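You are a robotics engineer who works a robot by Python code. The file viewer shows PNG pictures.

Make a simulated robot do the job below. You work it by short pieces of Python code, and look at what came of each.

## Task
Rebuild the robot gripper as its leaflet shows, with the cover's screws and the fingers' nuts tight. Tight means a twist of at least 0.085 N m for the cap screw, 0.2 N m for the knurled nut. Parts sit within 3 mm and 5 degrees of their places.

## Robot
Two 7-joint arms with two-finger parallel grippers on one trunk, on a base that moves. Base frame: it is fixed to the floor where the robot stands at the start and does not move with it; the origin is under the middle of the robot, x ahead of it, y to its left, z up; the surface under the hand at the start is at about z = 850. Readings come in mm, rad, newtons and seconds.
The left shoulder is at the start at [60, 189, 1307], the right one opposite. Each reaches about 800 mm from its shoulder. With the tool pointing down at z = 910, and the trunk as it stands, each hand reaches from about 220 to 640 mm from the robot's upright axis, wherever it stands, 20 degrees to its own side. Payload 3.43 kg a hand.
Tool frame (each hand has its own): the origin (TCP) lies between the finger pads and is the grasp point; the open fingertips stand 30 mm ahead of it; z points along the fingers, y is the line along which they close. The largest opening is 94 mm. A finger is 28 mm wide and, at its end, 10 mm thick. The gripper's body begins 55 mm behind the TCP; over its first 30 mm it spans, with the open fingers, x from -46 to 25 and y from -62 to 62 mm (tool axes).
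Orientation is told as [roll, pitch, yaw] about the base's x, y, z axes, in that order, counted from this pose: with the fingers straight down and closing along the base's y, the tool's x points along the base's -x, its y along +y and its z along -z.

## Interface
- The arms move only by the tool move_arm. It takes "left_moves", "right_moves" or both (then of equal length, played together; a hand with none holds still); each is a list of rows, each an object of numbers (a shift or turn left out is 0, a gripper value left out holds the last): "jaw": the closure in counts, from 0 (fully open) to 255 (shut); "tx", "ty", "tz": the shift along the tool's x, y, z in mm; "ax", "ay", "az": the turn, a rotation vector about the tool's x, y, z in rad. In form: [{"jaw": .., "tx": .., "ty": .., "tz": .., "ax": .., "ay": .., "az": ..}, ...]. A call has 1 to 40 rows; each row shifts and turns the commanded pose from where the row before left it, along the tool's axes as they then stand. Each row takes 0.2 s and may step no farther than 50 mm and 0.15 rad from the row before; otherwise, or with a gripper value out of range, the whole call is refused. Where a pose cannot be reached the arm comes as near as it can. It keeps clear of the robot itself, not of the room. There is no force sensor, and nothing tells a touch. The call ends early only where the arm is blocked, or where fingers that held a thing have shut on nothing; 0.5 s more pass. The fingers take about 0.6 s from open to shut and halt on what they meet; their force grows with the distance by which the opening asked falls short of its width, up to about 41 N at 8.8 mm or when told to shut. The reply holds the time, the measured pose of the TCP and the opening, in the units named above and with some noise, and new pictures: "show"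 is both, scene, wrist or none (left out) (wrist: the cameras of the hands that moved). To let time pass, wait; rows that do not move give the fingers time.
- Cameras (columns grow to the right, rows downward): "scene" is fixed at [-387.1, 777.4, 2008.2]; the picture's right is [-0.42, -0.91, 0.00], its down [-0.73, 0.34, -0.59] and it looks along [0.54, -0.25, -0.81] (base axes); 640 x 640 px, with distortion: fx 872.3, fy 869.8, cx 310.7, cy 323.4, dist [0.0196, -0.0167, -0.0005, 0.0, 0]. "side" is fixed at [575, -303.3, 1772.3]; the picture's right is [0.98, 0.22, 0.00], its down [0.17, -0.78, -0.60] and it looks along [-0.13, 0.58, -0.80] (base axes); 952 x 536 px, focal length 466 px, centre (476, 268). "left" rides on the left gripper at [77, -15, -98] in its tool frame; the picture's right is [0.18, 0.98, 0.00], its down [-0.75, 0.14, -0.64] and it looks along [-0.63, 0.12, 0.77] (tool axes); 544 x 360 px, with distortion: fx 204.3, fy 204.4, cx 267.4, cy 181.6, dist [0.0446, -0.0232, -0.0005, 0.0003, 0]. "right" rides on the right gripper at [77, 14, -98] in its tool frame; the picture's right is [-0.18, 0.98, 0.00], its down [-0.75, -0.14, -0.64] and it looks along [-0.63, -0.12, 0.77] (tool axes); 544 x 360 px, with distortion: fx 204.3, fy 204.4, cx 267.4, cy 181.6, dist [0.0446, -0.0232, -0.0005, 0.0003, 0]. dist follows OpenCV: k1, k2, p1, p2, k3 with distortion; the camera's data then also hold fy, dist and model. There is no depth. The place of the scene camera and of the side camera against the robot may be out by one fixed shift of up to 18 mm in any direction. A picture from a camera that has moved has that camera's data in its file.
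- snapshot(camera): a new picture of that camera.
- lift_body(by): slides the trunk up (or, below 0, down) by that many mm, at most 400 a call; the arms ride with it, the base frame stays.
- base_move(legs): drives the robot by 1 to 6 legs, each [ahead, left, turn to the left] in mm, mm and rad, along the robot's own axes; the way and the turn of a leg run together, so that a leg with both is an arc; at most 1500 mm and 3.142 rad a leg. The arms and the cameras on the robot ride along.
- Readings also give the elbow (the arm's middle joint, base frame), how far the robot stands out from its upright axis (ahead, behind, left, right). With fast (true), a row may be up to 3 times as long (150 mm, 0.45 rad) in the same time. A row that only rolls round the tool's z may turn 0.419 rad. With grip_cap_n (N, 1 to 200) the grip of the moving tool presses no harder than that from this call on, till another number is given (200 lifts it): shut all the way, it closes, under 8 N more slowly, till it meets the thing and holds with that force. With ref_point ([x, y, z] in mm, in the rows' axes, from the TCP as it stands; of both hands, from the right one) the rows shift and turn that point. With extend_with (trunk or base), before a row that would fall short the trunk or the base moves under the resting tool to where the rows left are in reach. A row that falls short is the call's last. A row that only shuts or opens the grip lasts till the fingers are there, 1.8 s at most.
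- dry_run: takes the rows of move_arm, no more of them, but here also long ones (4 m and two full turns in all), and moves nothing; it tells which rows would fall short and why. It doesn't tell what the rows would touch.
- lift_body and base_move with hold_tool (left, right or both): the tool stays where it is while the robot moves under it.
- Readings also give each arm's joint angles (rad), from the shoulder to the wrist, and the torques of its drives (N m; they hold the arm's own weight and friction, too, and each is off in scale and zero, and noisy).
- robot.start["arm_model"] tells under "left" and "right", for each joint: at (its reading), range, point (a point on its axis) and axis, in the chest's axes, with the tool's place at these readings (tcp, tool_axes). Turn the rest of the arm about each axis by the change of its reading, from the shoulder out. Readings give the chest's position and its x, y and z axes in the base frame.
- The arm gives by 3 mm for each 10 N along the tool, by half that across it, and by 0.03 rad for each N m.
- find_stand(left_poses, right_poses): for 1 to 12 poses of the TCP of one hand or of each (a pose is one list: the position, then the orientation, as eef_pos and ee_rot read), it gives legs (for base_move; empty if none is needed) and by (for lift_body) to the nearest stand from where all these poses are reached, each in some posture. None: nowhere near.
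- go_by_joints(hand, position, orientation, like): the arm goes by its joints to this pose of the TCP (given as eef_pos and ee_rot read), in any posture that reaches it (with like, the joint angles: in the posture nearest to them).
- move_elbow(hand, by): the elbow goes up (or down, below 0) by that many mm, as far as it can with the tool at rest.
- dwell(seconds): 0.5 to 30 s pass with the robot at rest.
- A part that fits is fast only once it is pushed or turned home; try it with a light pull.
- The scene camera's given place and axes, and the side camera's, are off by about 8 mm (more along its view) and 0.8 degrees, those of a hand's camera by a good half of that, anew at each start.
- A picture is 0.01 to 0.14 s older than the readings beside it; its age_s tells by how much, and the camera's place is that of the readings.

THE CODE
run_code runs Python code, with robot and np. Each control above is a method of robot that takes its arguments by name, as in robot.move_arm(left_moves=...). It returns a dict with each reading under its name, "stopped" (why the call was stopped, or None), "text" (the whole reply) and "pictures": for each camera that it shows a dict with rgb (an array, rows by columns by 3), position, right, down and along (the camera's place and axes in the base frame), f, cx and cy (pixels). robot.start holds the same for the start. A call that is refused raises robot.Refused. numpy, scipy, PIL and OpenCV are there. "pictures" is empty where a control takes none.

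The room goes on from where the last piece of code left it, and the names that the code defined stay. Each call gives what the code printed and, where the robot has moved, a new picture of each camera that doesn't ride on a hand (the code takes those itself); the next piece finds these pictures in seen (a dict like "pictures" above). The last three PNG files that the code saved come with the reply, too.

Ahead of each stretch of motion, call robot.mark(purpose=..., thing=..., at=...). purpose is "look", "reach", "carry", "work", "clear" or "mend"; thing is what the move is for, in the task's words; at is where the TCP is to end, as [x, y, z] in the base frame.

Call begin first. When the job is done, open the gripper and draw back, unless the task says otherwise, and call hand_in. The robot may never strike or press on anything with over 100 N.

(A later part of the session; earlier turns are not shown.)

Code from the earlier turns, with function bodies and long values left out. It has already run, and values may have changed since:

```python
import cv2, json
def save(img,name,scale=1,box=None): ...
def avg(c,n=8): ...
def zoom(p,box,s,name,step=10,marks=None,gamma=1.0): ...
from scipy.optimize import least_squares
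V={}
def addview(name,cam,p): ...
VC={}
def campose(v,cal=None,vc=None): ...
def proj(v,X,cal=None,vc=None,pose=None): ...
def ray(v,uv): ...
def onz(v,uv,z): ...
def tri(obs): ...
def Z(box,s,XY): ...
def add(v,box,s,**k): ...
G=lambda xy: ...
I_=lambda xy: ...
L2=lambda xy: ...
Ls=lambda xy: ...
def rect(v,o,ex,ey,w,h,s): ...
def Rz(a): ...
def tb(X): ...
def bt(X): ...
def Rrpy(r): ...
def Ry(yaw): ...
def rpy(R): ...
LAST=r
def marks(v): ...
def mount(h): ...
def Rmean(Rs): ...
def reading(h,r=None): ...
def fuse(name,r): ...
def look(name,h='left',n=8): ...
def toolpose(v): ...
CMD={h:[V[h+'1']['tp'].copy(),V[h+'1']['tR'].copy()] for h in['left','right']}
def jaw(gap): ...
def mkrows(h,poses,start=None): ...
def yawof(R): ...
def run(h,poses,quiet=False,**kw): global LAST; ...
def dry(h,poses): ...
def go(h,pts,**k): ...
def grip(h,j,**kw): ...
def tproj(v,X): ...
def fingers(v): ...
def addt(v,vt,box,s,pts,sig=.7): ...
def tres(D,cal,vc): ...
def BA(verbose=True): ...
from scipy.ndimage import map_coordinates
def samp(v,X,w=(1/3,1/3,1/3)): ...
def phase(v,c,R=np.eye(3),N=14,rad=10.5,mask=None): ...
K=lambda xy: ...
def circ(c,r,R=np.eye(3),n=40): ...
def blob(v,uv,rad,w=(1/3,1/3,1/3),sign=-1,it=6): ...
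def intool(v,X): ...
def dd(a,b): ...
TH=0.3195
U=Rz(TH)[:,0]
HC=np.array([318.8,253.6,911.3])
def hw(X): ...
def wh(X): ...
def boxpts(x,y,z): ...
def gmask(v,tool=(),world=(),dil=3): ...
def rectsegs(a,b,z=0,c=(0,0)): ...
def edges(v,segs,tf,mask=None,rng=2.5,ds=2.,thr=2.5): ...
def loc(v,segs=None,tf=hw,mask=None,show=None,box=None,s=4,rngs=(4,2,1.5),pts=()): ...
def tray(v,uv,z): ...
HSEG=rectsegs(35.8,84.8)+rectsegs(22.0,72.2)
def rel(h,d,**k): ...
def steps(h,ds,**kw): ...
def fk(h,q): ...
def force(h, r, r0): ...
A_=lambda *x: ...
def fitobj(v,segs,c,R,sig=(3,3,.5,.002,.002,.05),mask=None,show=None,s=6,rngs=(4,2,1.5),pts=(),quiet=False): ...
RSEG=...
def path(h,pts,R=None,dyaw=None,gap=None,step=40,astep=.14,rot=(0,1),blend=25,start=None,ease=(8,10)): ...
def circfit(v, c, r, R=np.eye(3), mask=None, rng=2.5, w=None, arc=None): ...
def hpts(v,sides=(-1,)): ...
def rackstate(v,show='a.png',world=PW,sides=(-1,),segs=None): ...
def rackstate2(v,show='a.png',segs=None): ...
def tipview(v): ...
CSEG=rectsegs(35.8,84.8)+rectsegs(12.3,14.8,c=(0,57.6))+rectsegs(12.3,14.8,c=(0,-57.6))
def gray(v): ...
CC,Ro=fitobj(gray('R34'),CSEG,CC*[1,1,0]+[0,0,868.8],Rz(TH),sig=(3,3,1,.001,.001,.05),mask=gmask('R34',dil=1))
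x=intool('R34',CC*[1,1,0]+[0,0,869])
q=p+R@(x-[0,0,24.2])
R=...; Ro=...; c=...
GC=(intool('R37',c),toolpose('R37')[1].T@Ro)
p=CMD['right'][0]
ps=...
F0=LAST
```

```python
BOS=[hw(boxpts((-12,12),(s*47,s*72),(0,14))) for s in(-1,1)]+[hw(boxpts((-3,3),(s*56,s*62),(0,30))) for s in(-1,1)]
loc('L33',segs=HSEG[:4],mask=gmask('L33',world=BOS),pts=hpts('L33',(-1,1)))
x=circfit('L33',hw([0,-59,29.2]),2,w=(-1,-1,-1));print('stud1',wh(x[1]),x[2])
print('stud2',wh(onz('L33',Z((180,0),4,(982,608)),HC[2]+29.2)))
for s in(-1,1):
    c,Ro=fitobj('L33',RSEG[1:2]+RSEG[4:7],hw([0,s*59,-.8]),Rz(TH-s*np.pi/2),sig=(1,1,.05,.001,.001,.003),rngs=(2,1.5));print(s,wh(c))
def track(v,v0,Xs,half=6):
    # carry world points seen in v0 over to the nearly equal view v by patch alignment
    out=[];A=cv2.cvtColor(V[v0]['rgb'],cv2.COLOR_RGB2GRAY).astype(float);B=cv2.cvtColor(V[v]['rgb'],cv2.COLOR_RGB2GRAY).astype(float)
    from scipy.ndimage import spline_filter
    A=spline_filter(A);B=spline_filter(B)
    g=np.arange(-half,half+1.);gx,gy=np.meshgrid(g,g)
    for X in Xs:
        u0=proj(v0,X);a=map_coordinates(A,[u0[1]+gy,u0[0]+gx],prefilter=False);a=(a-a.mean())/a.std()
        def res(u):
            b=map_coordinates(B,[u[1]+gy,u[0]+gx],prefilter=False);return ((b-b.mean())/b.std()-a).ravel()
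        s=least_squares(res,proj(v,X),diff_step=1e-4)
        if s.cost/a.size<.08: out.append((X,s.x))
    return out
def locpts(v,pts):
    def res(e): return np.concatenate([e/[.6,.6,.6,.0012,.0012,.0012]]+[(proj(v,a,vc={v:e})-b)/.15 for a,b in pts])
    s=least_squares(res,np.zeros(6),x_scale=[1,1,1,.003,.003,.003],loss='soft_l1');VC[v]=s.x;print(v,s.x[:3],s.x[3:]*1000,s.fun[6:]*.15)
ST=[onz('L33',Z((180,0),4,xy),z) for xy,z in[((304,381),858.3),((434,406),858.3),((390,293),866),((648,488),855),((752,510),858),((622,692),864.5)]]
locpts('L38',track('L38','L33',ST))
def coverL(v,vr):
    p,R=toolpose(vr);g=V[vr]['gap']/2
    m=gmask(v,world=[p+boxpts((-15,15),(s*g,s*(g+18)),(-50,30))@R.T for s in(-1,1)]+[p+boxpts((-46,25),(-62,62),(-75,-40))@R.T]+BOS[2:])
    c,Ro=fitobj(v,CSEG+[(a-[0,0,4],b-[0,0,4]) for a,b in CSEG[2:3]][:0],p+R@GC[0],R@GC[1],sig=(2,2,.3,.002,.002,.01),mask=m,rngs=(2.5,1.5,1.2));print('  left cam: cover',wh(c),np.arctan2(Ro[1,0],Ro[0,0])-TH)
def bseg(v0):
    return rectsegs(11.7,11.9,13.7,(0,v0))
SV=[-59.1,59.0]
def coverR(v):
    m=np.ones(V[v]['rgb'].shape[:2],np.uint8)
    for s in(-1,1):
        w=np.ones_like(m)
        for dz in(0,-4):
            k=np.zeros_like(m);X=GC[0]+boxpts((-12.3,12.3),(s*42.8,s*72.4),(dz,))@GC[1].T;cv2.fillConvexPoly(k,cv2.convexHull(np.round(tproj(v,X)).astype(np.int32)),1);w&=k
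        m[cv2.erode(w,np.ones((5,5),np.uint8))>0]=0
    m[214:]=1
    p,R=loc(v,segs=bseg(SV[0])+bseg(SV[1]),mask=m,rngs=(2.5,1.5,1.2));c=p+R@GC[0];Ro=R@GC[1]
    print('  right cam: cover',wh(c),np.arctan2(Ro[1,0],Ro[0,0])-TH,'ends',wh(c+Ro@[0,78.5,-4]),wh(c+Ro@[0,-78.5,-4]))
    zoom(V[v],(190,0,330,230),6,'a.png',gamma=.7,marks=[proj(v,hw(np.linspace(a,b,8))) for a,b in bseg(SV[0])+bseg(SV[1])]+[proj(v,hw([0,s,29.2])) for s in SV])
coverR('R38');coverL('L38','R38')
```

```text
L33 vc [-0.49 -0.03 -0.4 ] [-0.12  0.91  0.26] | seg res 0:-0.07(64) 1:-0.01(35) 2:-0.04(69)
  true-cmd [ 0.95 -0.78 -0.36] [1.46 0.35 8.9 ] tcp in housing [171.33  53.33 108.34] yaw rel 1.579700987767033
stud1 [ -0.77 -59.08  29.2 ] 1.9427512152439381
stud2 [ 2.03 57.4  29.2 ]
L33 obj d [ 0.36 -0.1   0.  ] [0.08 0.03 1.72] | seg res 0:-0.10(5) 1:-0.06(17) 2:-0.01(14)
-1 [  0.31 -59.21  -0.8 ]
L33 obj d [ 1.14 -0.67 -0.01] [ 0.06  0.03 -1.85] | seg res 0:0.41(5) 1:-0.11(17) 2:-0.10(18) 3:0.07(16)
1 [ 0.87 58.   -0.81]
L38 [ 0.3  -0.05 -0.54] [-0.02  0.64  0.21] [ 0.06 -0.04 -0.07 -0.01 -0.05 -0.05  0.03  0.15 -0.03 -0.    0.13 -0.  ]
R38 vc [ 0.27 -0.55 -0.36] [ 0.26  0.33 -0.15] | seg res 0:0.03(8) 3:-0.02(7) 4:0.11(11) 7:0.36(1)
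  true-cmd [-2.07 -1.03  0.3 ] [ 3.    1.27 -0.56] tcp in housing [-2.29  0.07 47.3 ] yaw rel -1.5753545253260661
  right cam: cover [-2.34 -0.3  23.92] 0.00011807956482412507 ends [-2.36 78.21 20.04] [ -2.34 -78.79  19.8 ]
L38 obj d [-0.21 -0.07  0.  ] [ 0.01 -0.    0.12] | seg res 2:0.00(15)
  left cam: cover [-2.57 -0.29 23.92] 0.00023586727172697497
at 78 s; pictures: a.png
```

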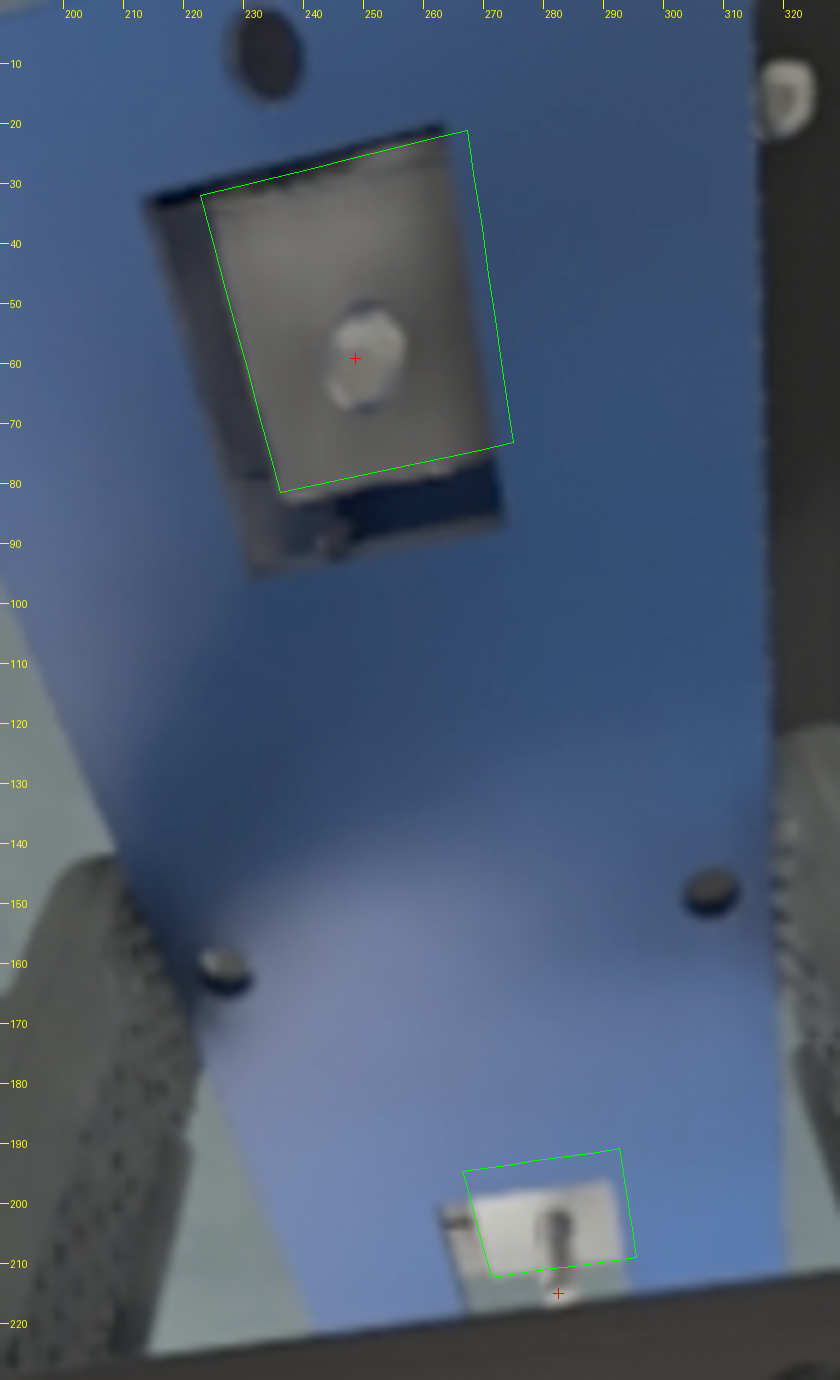

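```python
SV=[-59.1,58.4]
def coverL(v,vr,show='b.png'):
    p,R=toolpose(vr);g=V[vr]['gap']/2
    m=gmask(v,world=[p+boxpts((-15,15),(s*g,s*(g+18)),(-50,30))@R.T for s in(-1,1)]+BOS[2:])
    c,Ro=fitobj(v,CSEG,p+R@GC[0],R@GC[1],sig=(2,2,.3,.002,.002,.01),mask=m,rngs=(2,1.5,1.2));print('  left cam: cover',wh(c),np.arctan2(Ro[1,0],Ro[0,0])-TH)
    zoom(V[v],(330,0,544,200),6,show,gamma=.7)
steps('right',[[2.3,.6,-2],[0,0,-2.5]]);print(force('right',LAST,F0))
look('R39','right');look('L39');locpts('L39',track('L39','L33',ST));coverR('R39');coverL('L39','R39')
```

```text
t 78.9 cmd [320.67 255.27 953.8 ] err [-0.97 -0.47 -1.4 ] [ 1.59  1.57 -0.7 ] gap 71.7 q7 1.73 tau [-0.02, -14.45, -7.09, -0.8, -0.12, -0.11, 0.02] chest z 1302.7
[-0.68 -0.04  2.14]
R39 cam-derived [318.88 254.3  954.62] [   -0.89     1.22 -1254.94] eef [319.7 254.8 952.4] [   -1.     2. -1256.]
L39 cam-derived [ 465.22  358.68 1019.92] [  -1.55   -0.54 1894.52] eef [ 464.3  359.6 1019.5] [  -3.   -0. 1895.]
L39 [ 0.26 -0.08 -0.6 ] [-0.01  0.31  0.88] [ 0.04 -0.06 -0.08 -0.06 -0.03 -0.06  0.1   0.17 -0.12  0.14  0.19 -0.03]
R39 vc [-0.15  0.39 -1.78] [-0.05 -0.1  -0.03] | seg res 5:-0.03(10) 6:-0.03(7) 7:-0.13(10)
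  true-cmd [-1.65  0.09  1.32] [ 1.18  1.48 -0.22] tcp in housing [ 0.76  1.6  43.82] yaw rel -1.5750134043682094
  right cam: cover [ 0.69  1.19 20.45] 0.0004589542219315401 ends [ 0.64 79.69 16.43] [  0.72 -77.31  16.46]
L39 obj d [ 0.32 -0.51 -0.18] [ 0.01 -2.91 -2.5 ] | seg res 0:-0.08(54) 1:-0.08(55) 2:-0.02(73) 4:0.18(8) 5:0.13(18) 6:-0.17(6) 7:-0.50(16) 8:0.02(10) 9:-0.08(18) 10:0.17(5)
  left cam: cover [ 0.83  0.61 20.27] -0.0020431812397977422
at 79 s; pictures: scene, side, a.png, b.png
```

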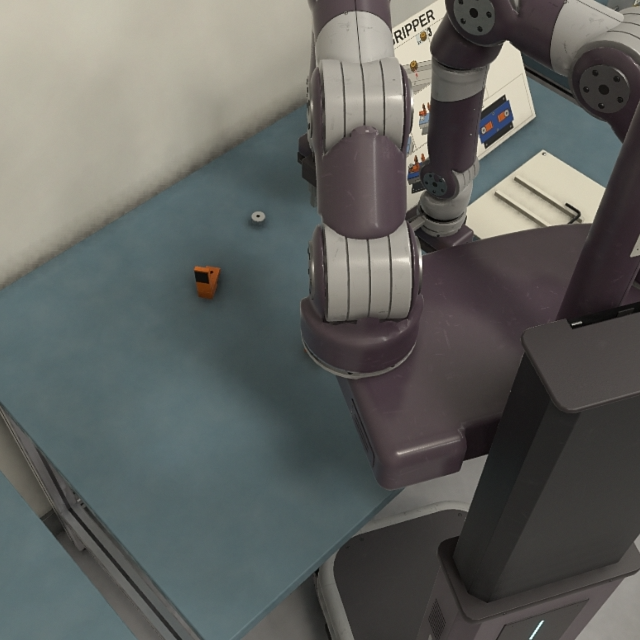

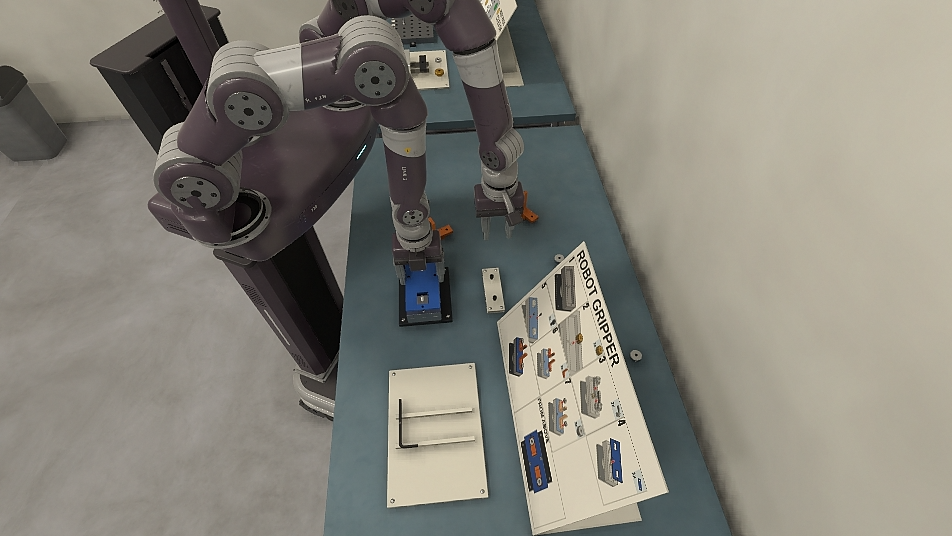

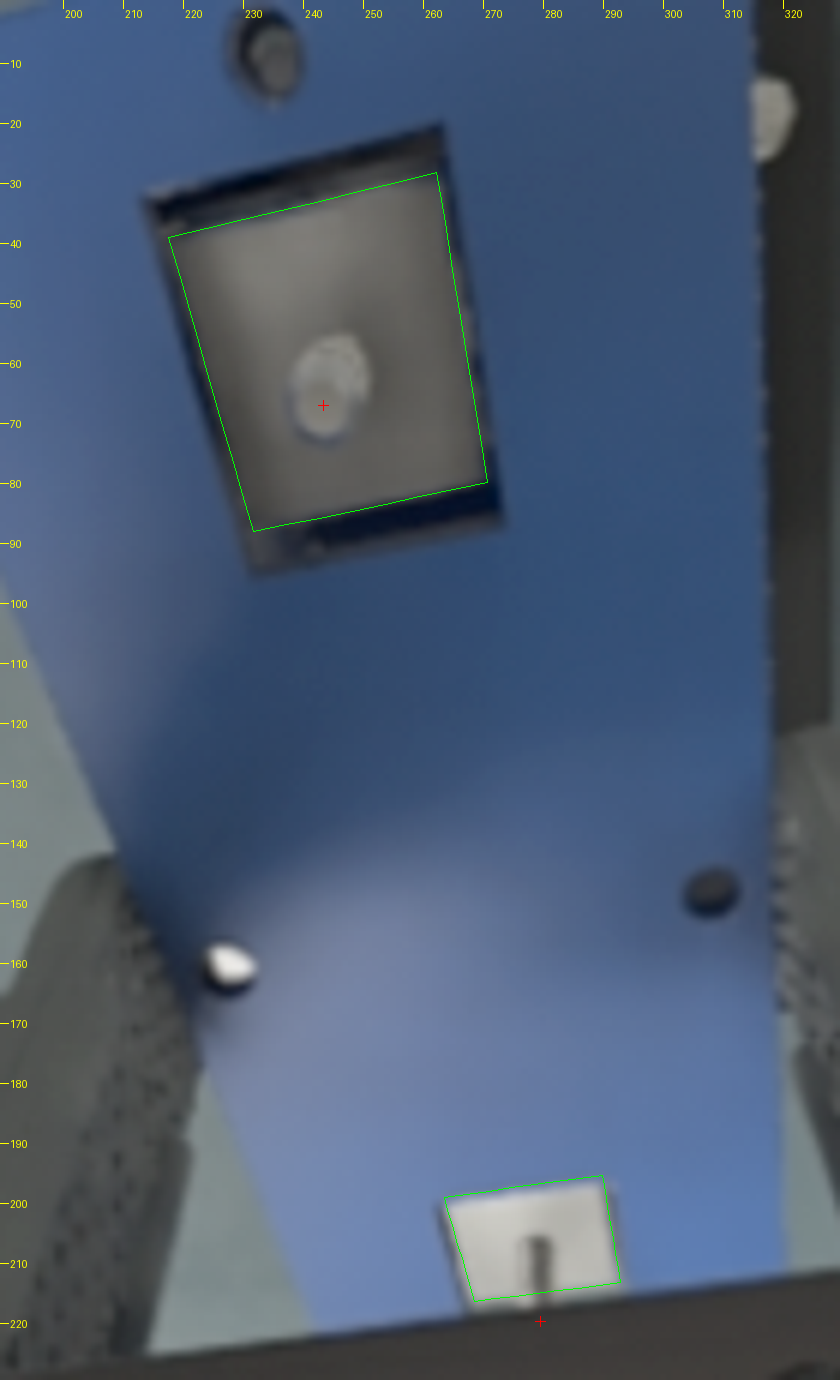

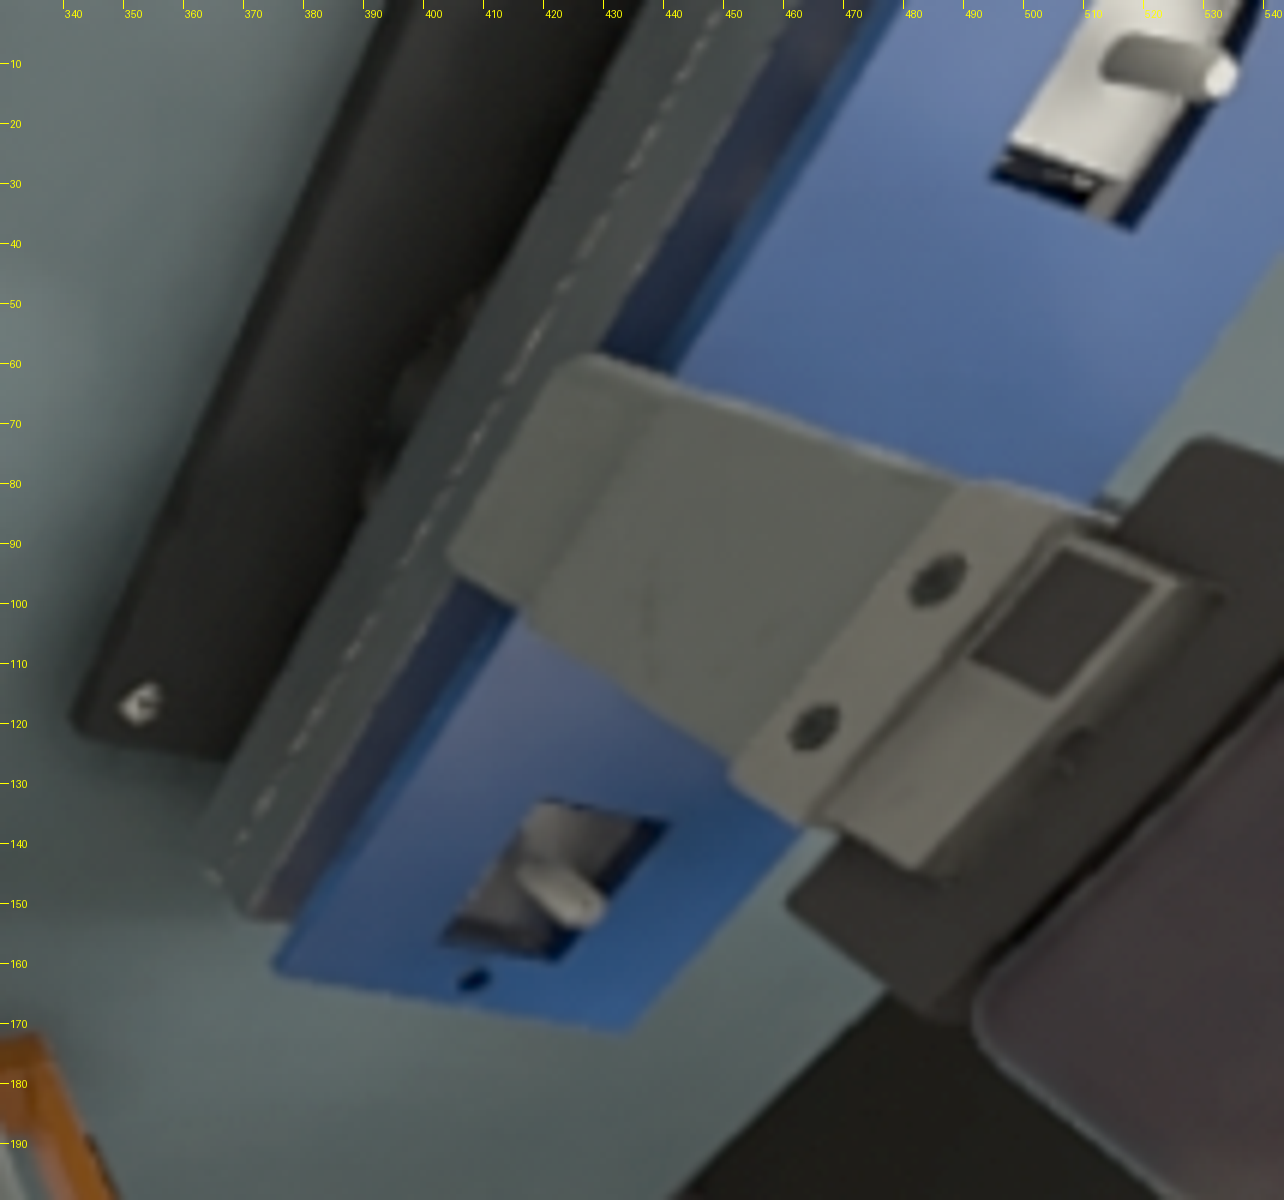

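```python
steps('right',[[-.7,-.5,-1.8]]);print(force('right',LAST,F0))
look('R40','right');look('L40');locpts('L40',track('L40','L33',ST));coverR('R40');coverL('L40','R40')
```

```text
t 79.3 cmd [320.16 254.58 952.  ] err [-0.46 -0.08 -0.1 ] [ 4.44  2.5  -0.7 ] gap 71.7 q7 1.765 tau [0.1, -12.93, -6.61, -0.09, 0.32, -0.06, -0.17] chest z 1302.8
[-0.24  0.93  5.04]
R40 cam-derived [318.91 253.48 952.97] [   -1.39     4.49 -1256.46] eef [319.7 254.5 951.9] [   -1.     5. -1256.]
L40 cam-derived [ 465.12  358.77 1019.92] [  -1.57   -0.5  1894.57] eef [ 464.3  359.6 1019.5] [  -3.   -0. 1895.]
L40 [ 0.24 -0.08 -0.78] [-0.05  0.71  0.06] [ 0.05 -0.05 -0.08 -0.04 -0.05 -0.02  0.06  0.24 -0.05 -0.07  0.17  0.06]
R40 vc [-0.22  0.1  -1.61] [ 0.06 -0.04 -0.17] | seg res 5:-0.23(8) 6:0.07(4) 7:-0.08(10)
  true-cmd [-1.2   0.34  1.73] [ 4.19  2.75 -0.83] tcp in housing [ 0.57  1.19 42.43] yaw rel -1.5756288623658903
  right cam: cover [ 0.49  0.86 19.06] -0.0001498053737520877 ends [ 0.49 79.38 15.3 ] [  0.47 -77.62  14.81]
L40 obj d [ 0.43 -0.69  0.33] [ 0.21 -1.98 -2.86] | seg res 0:-0.07(57) 1:-0.02(55) 2:-0.01(80) 4:0.16(9) 5:0.07(17) 6:-0.19(7) 7:-0.25(18) 8:0.02(10) 9:-0.12(18) 10:0.11(6)
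  left cam: cover [ 0.67  0.07 19.38] -0.0030066872108154286
at 79 s; pictures: scene, side, a.png, b.png
```

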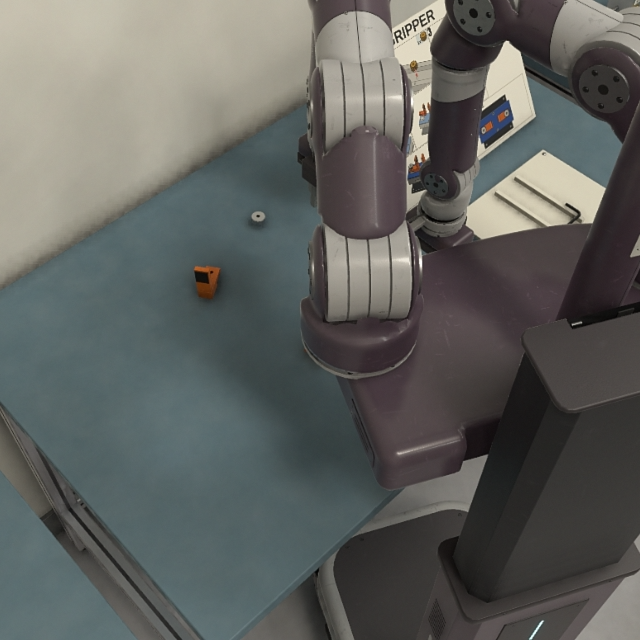

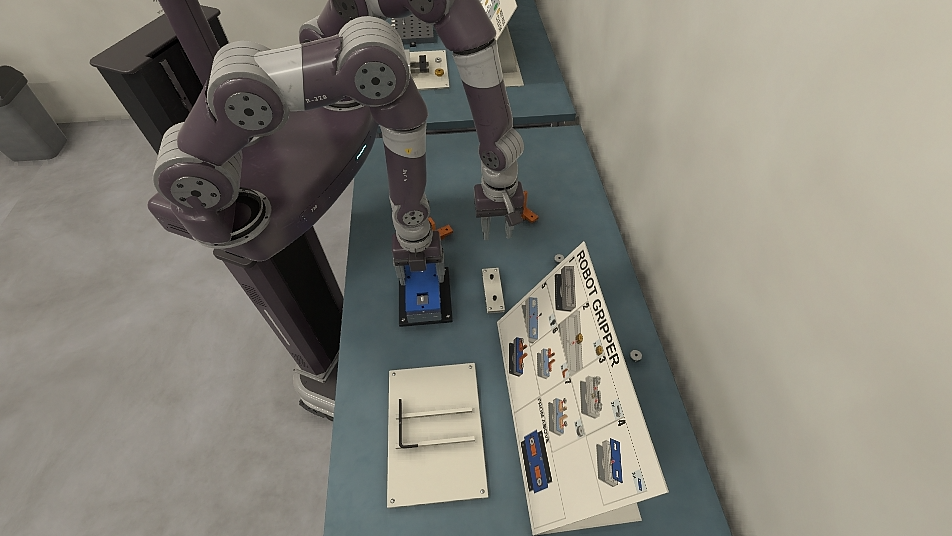

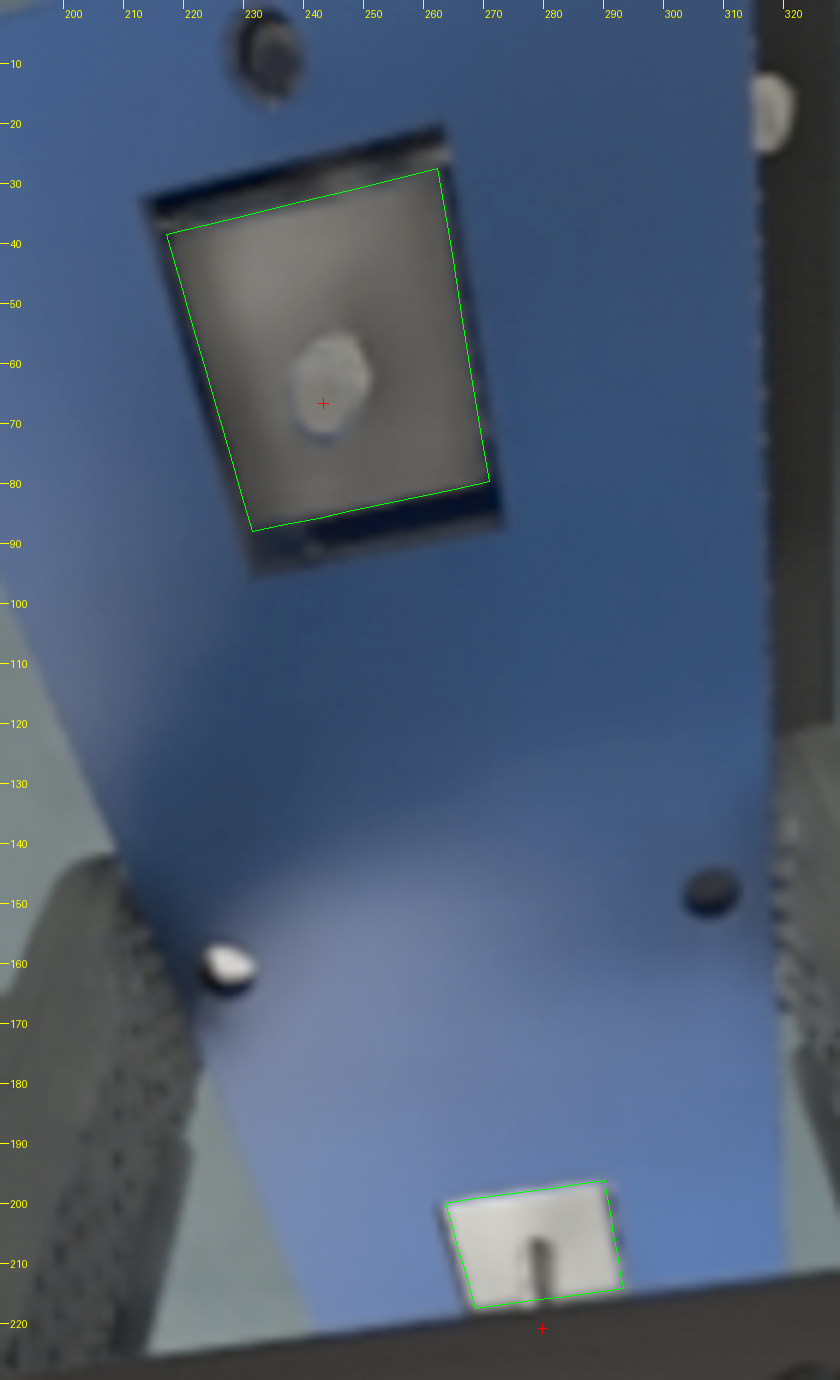

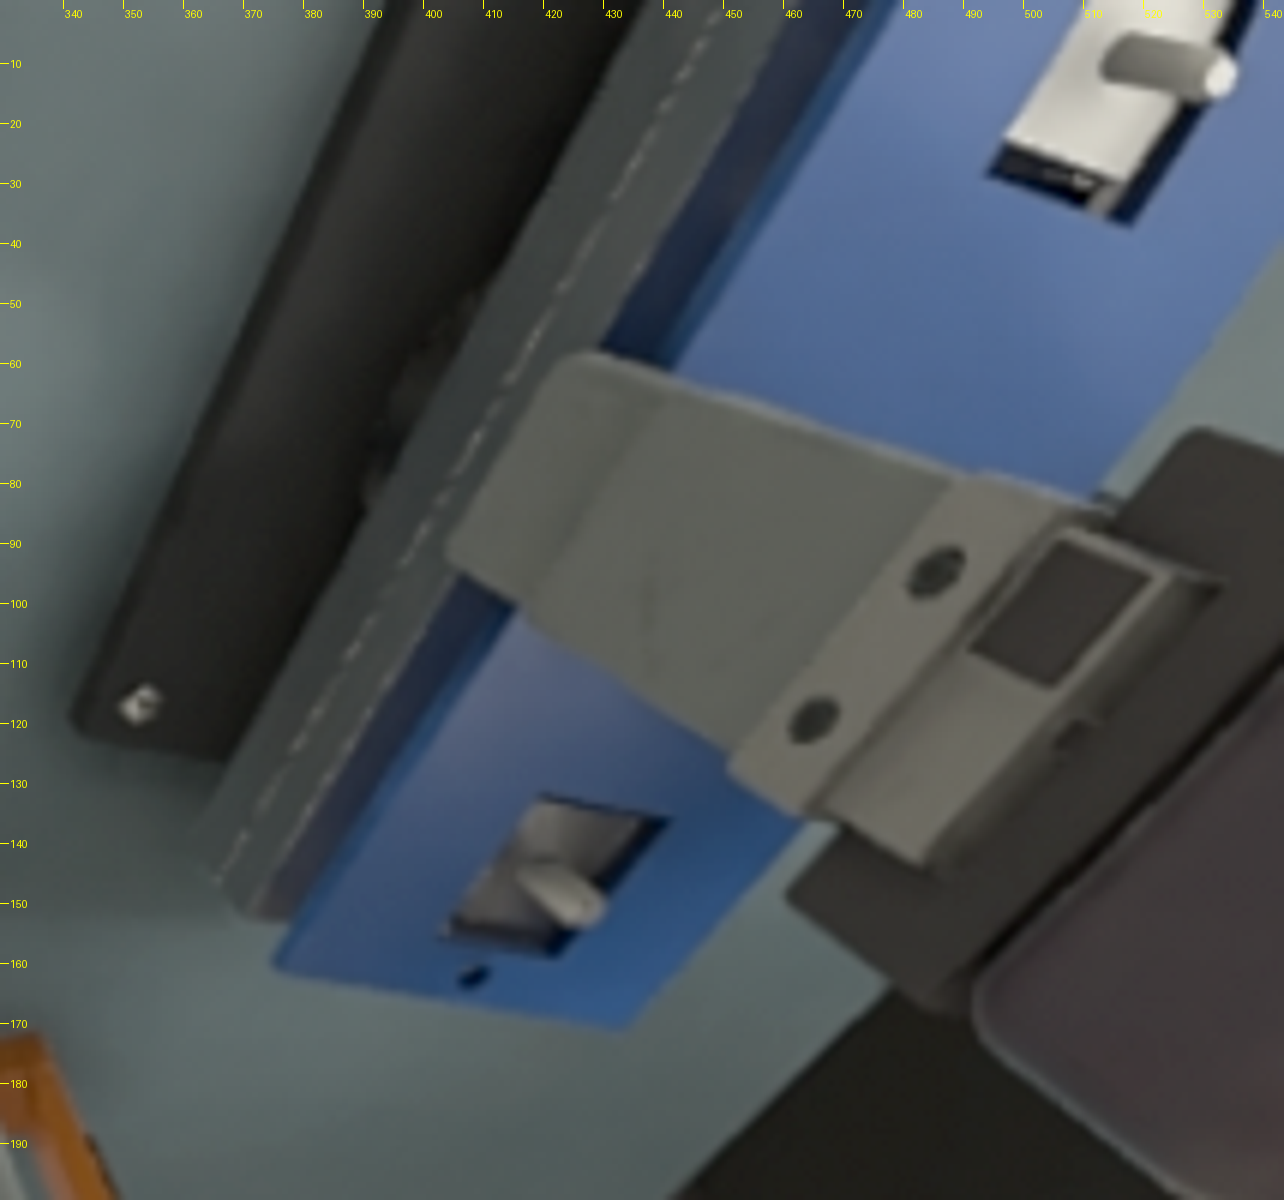

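```python
steps('right',[[-.6,0,.5,.002],[0,0,-.8]]);print(force('right',LAST,F0))
look('R41','right');look('L41');locpts('L41',track('L41','L33',ST));coverR('R41');coverL('L41','R41')
```

```text
t 79.8 cmd [319.59 254.39 951.7 ] err [-0.29 -0.49  0.7 ] [ 1.28  2.52 -1.7 ] gap 71.7 q7 1.728 tau [-0.13, -15.1, -7.4, -0.42, -0.12, -0.06, 0.02] chest z 1302.7
[-0.11 -0.38 -0.82]
R41 cam-derived [317.45 253.8  952.06] [   -3.25     1.08 -1256.43] eef [319.3 253.9 952.4] [   -2.     2. -1255.]
L41 cam-derived [ 465.22  358.77 1019.92] [  -1.5    -0.52 1894.57] eef [ 464.4  359.6 1019.4] [  -3.   -0. 1895.]
L41 [ 0.29 -0.09 -0.64] [-0.01  0.35  0.78] [ 0.03 -0.05 -0.05 -0.05 -0.04 -0.08  0.09  0.09 -0.14  0.18  0.24 -0.02]
R41 vc [ 0.4   0.02 -1.53] [0.09 0.09 0.14] | seg res 4:0.04(6) 5:-0.34(6) 7:-0.11(10)
  true-cmd [-0.93  0.48  1.71] [ 0.76  2.83 -2.47] tcp in housing [ 0.27  1.25 42.11] yaw rel -1.5752681713793861
  right cam: cover [ 0.16  0.85 18.73] 0.00020649672284217546 ends [ 0.13 79.35 14.72] [  0.16 -77.65  14.75]
L41 obj d [ 0.45 -0.51 -0.42] [ 0.13 -4.19 -2.15] | seg res 0:-0.06(57) 1:-0.08(57) 2:-0.03(71) 4:0.08(9) 5:0.10(17) 6:-0.26(8) 7:-0.25(17) 8:0.00(8) 9:-0.08(18) 10:0.14(6)
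  left cam: cover [ 0.43  0.22 18.32] -0.0019428298314024262
at 80 s; pictures: scene, side, a.png, b.png
```

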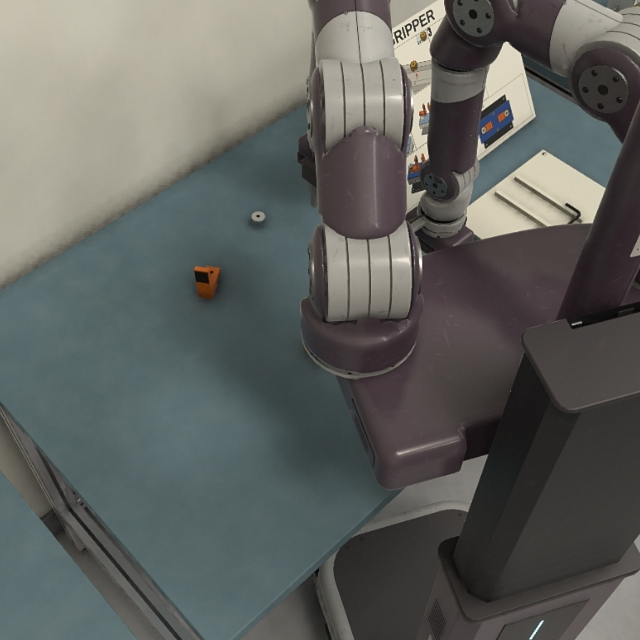

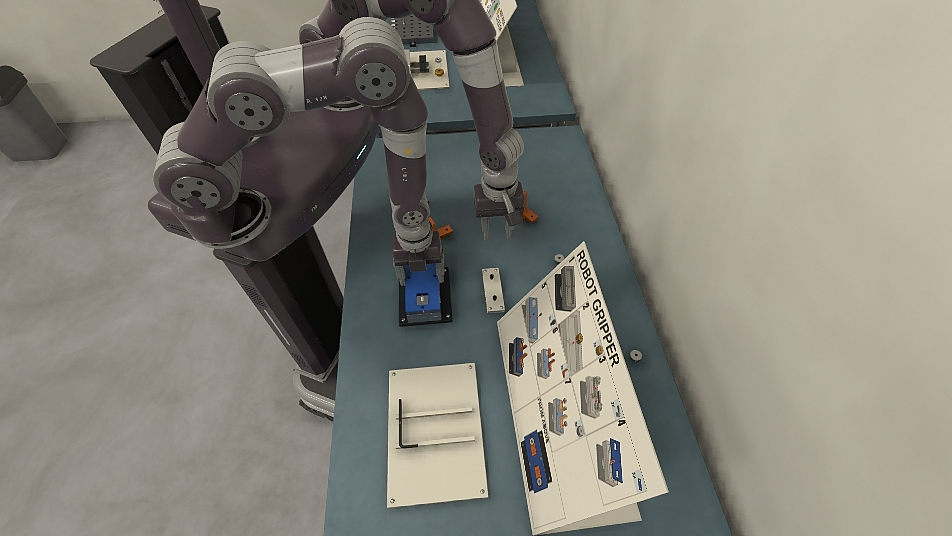

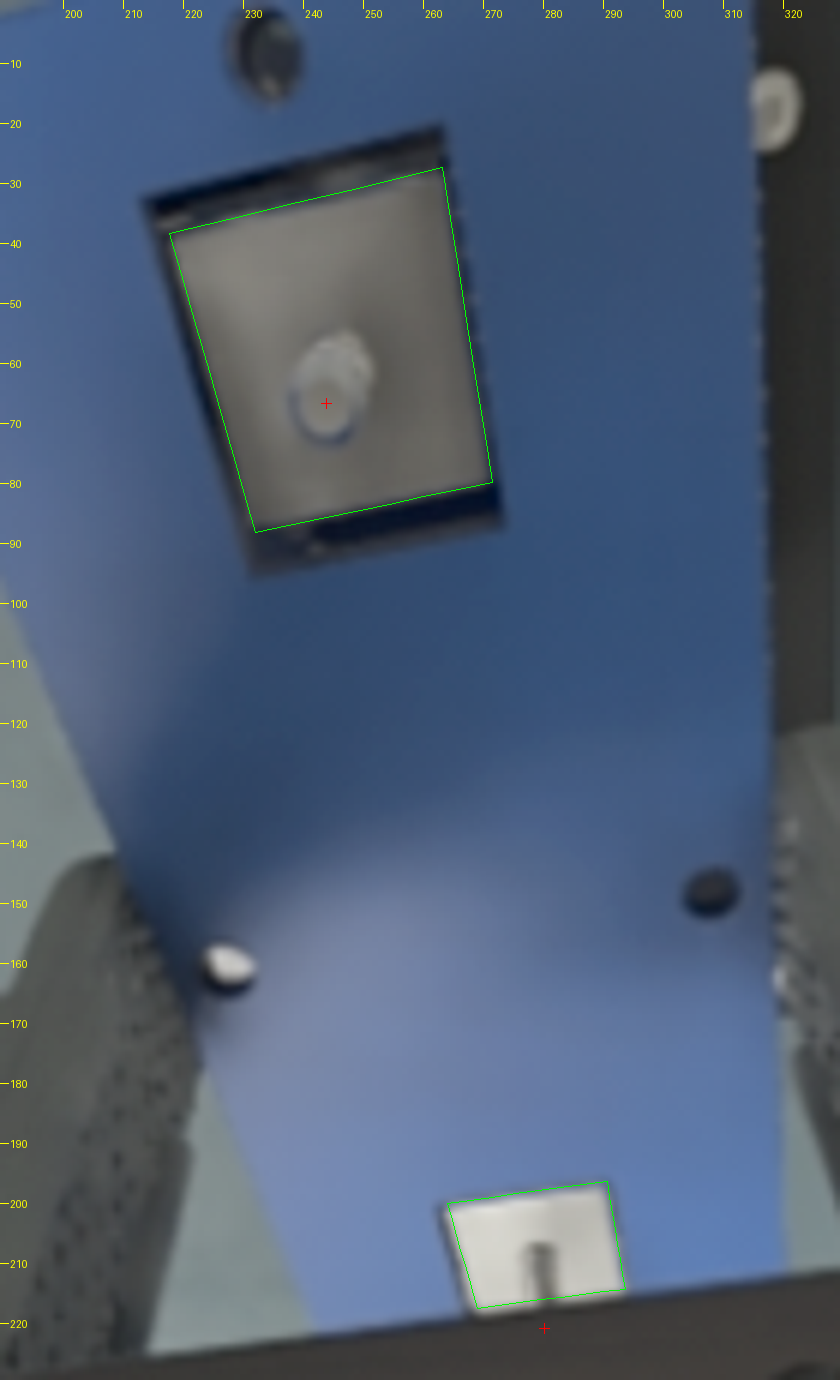

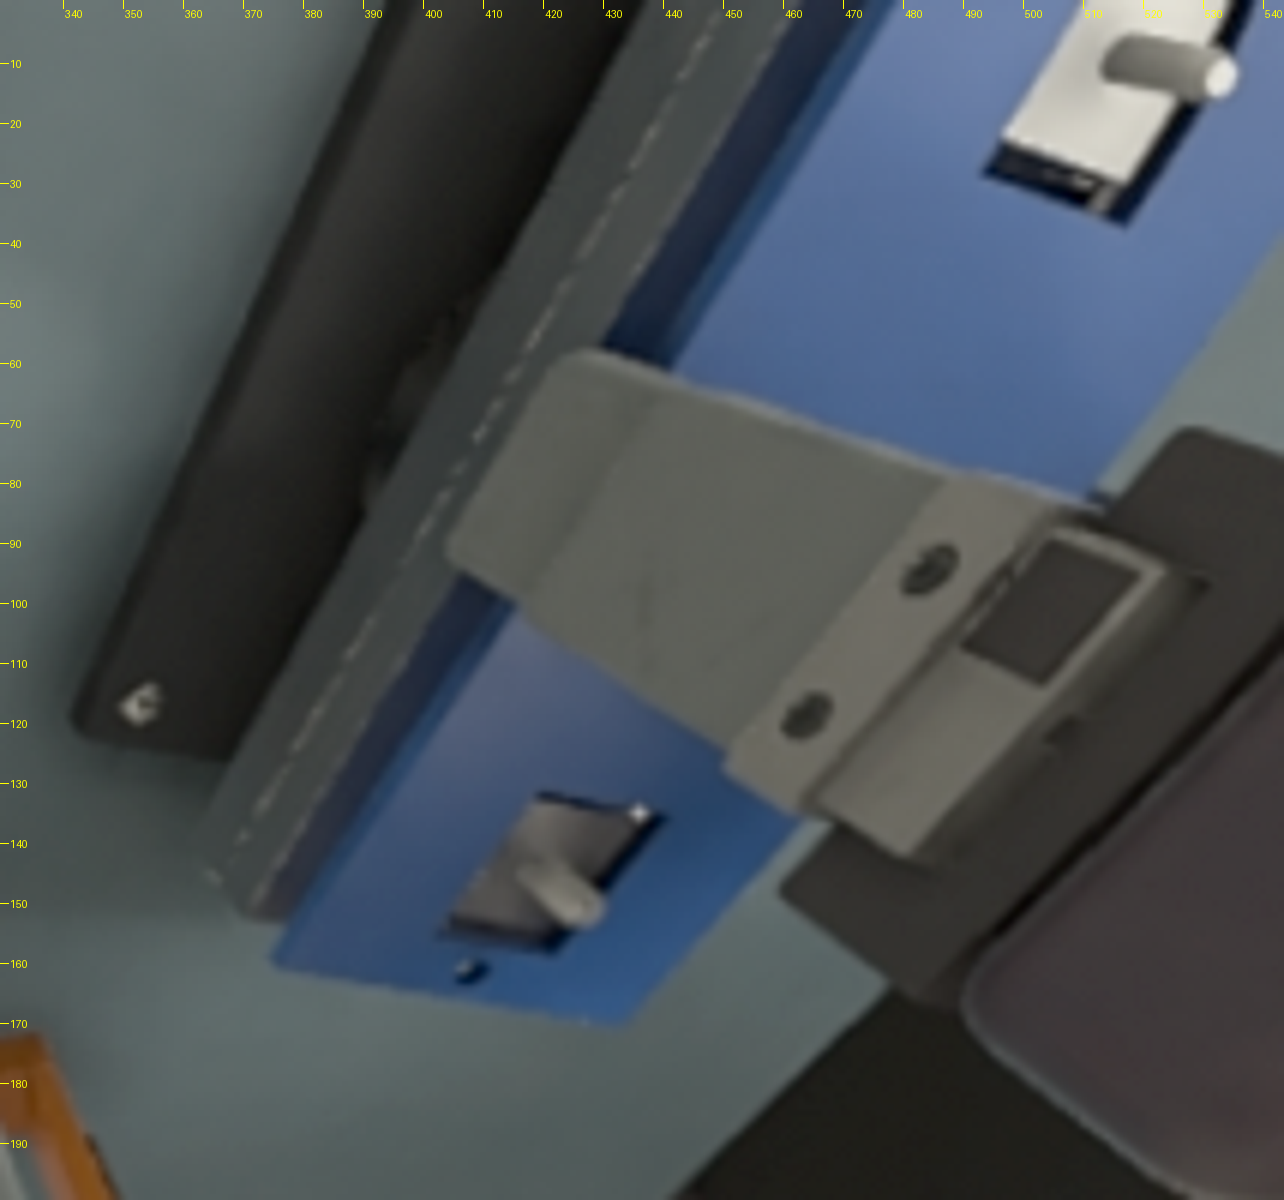

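```python
steps('right',[[-.15,-.2,-2.5],[0,0,-3.5],[0,0,-2.8]]);print(force('right',LAST,F0))
look('R42','right',n=12);look('L42');locpts('L42',track('L42','L33',ST));coverL('L42','R42')
zoom(V['R42'],(195,0,295,100),11,'a.png',gamma=.6)
```

```text
t 80.6 cmd [319.51 254.15 942.9 ] err [-1.01 -0.55  0.8 ] [ 1.28  2.52 -1.7 ] gap 71.7 q7 1.721 tau [-0.36, -13.1, -5.97, -0.21, -0.15, 0.19, 0.03] chest z 1302.8
[ 0.67 -1.09  5.18]
R42 cam-derived [318.85 253.24 944.28] [   -1.42     3.17 -1257.74] eef [318.5 253.6 943.7] [   -2.     2. -1255.]
L42 cam-derived [ 465.23  358.67 1020.01] [  -1.65   -0.49 1894.55] eef [ 464.3  359.6 1019.5] [  -3.   -0. 1895.]
L42 [ 0.25 -0.06 -0.78] [-0.21  0.21  1.17] [ 0.06 -0.06 -0.05 -0.07 -0.03 -0.08  0.06  0.06 -0.21  0.13  0.28  0.07]
L42 obj d [0.68 0.71 1.51] [-0.71 -3.19 -1.4 ] | seg res 0:-0.02(67) 1:-0.00(57) 2:0.01(66) 4:0.43(5) 5:-0.46(16) 6:-0.12(9) 7:-0.61(18) 8:0.75(6) 9:-0.14(18) 10:-0.11(7)
  left cam: cover [ 0.61 -0.05 10.82] -0.0017940520412847438
at 81 s; pictures: scene, side, b.png, a.png
```

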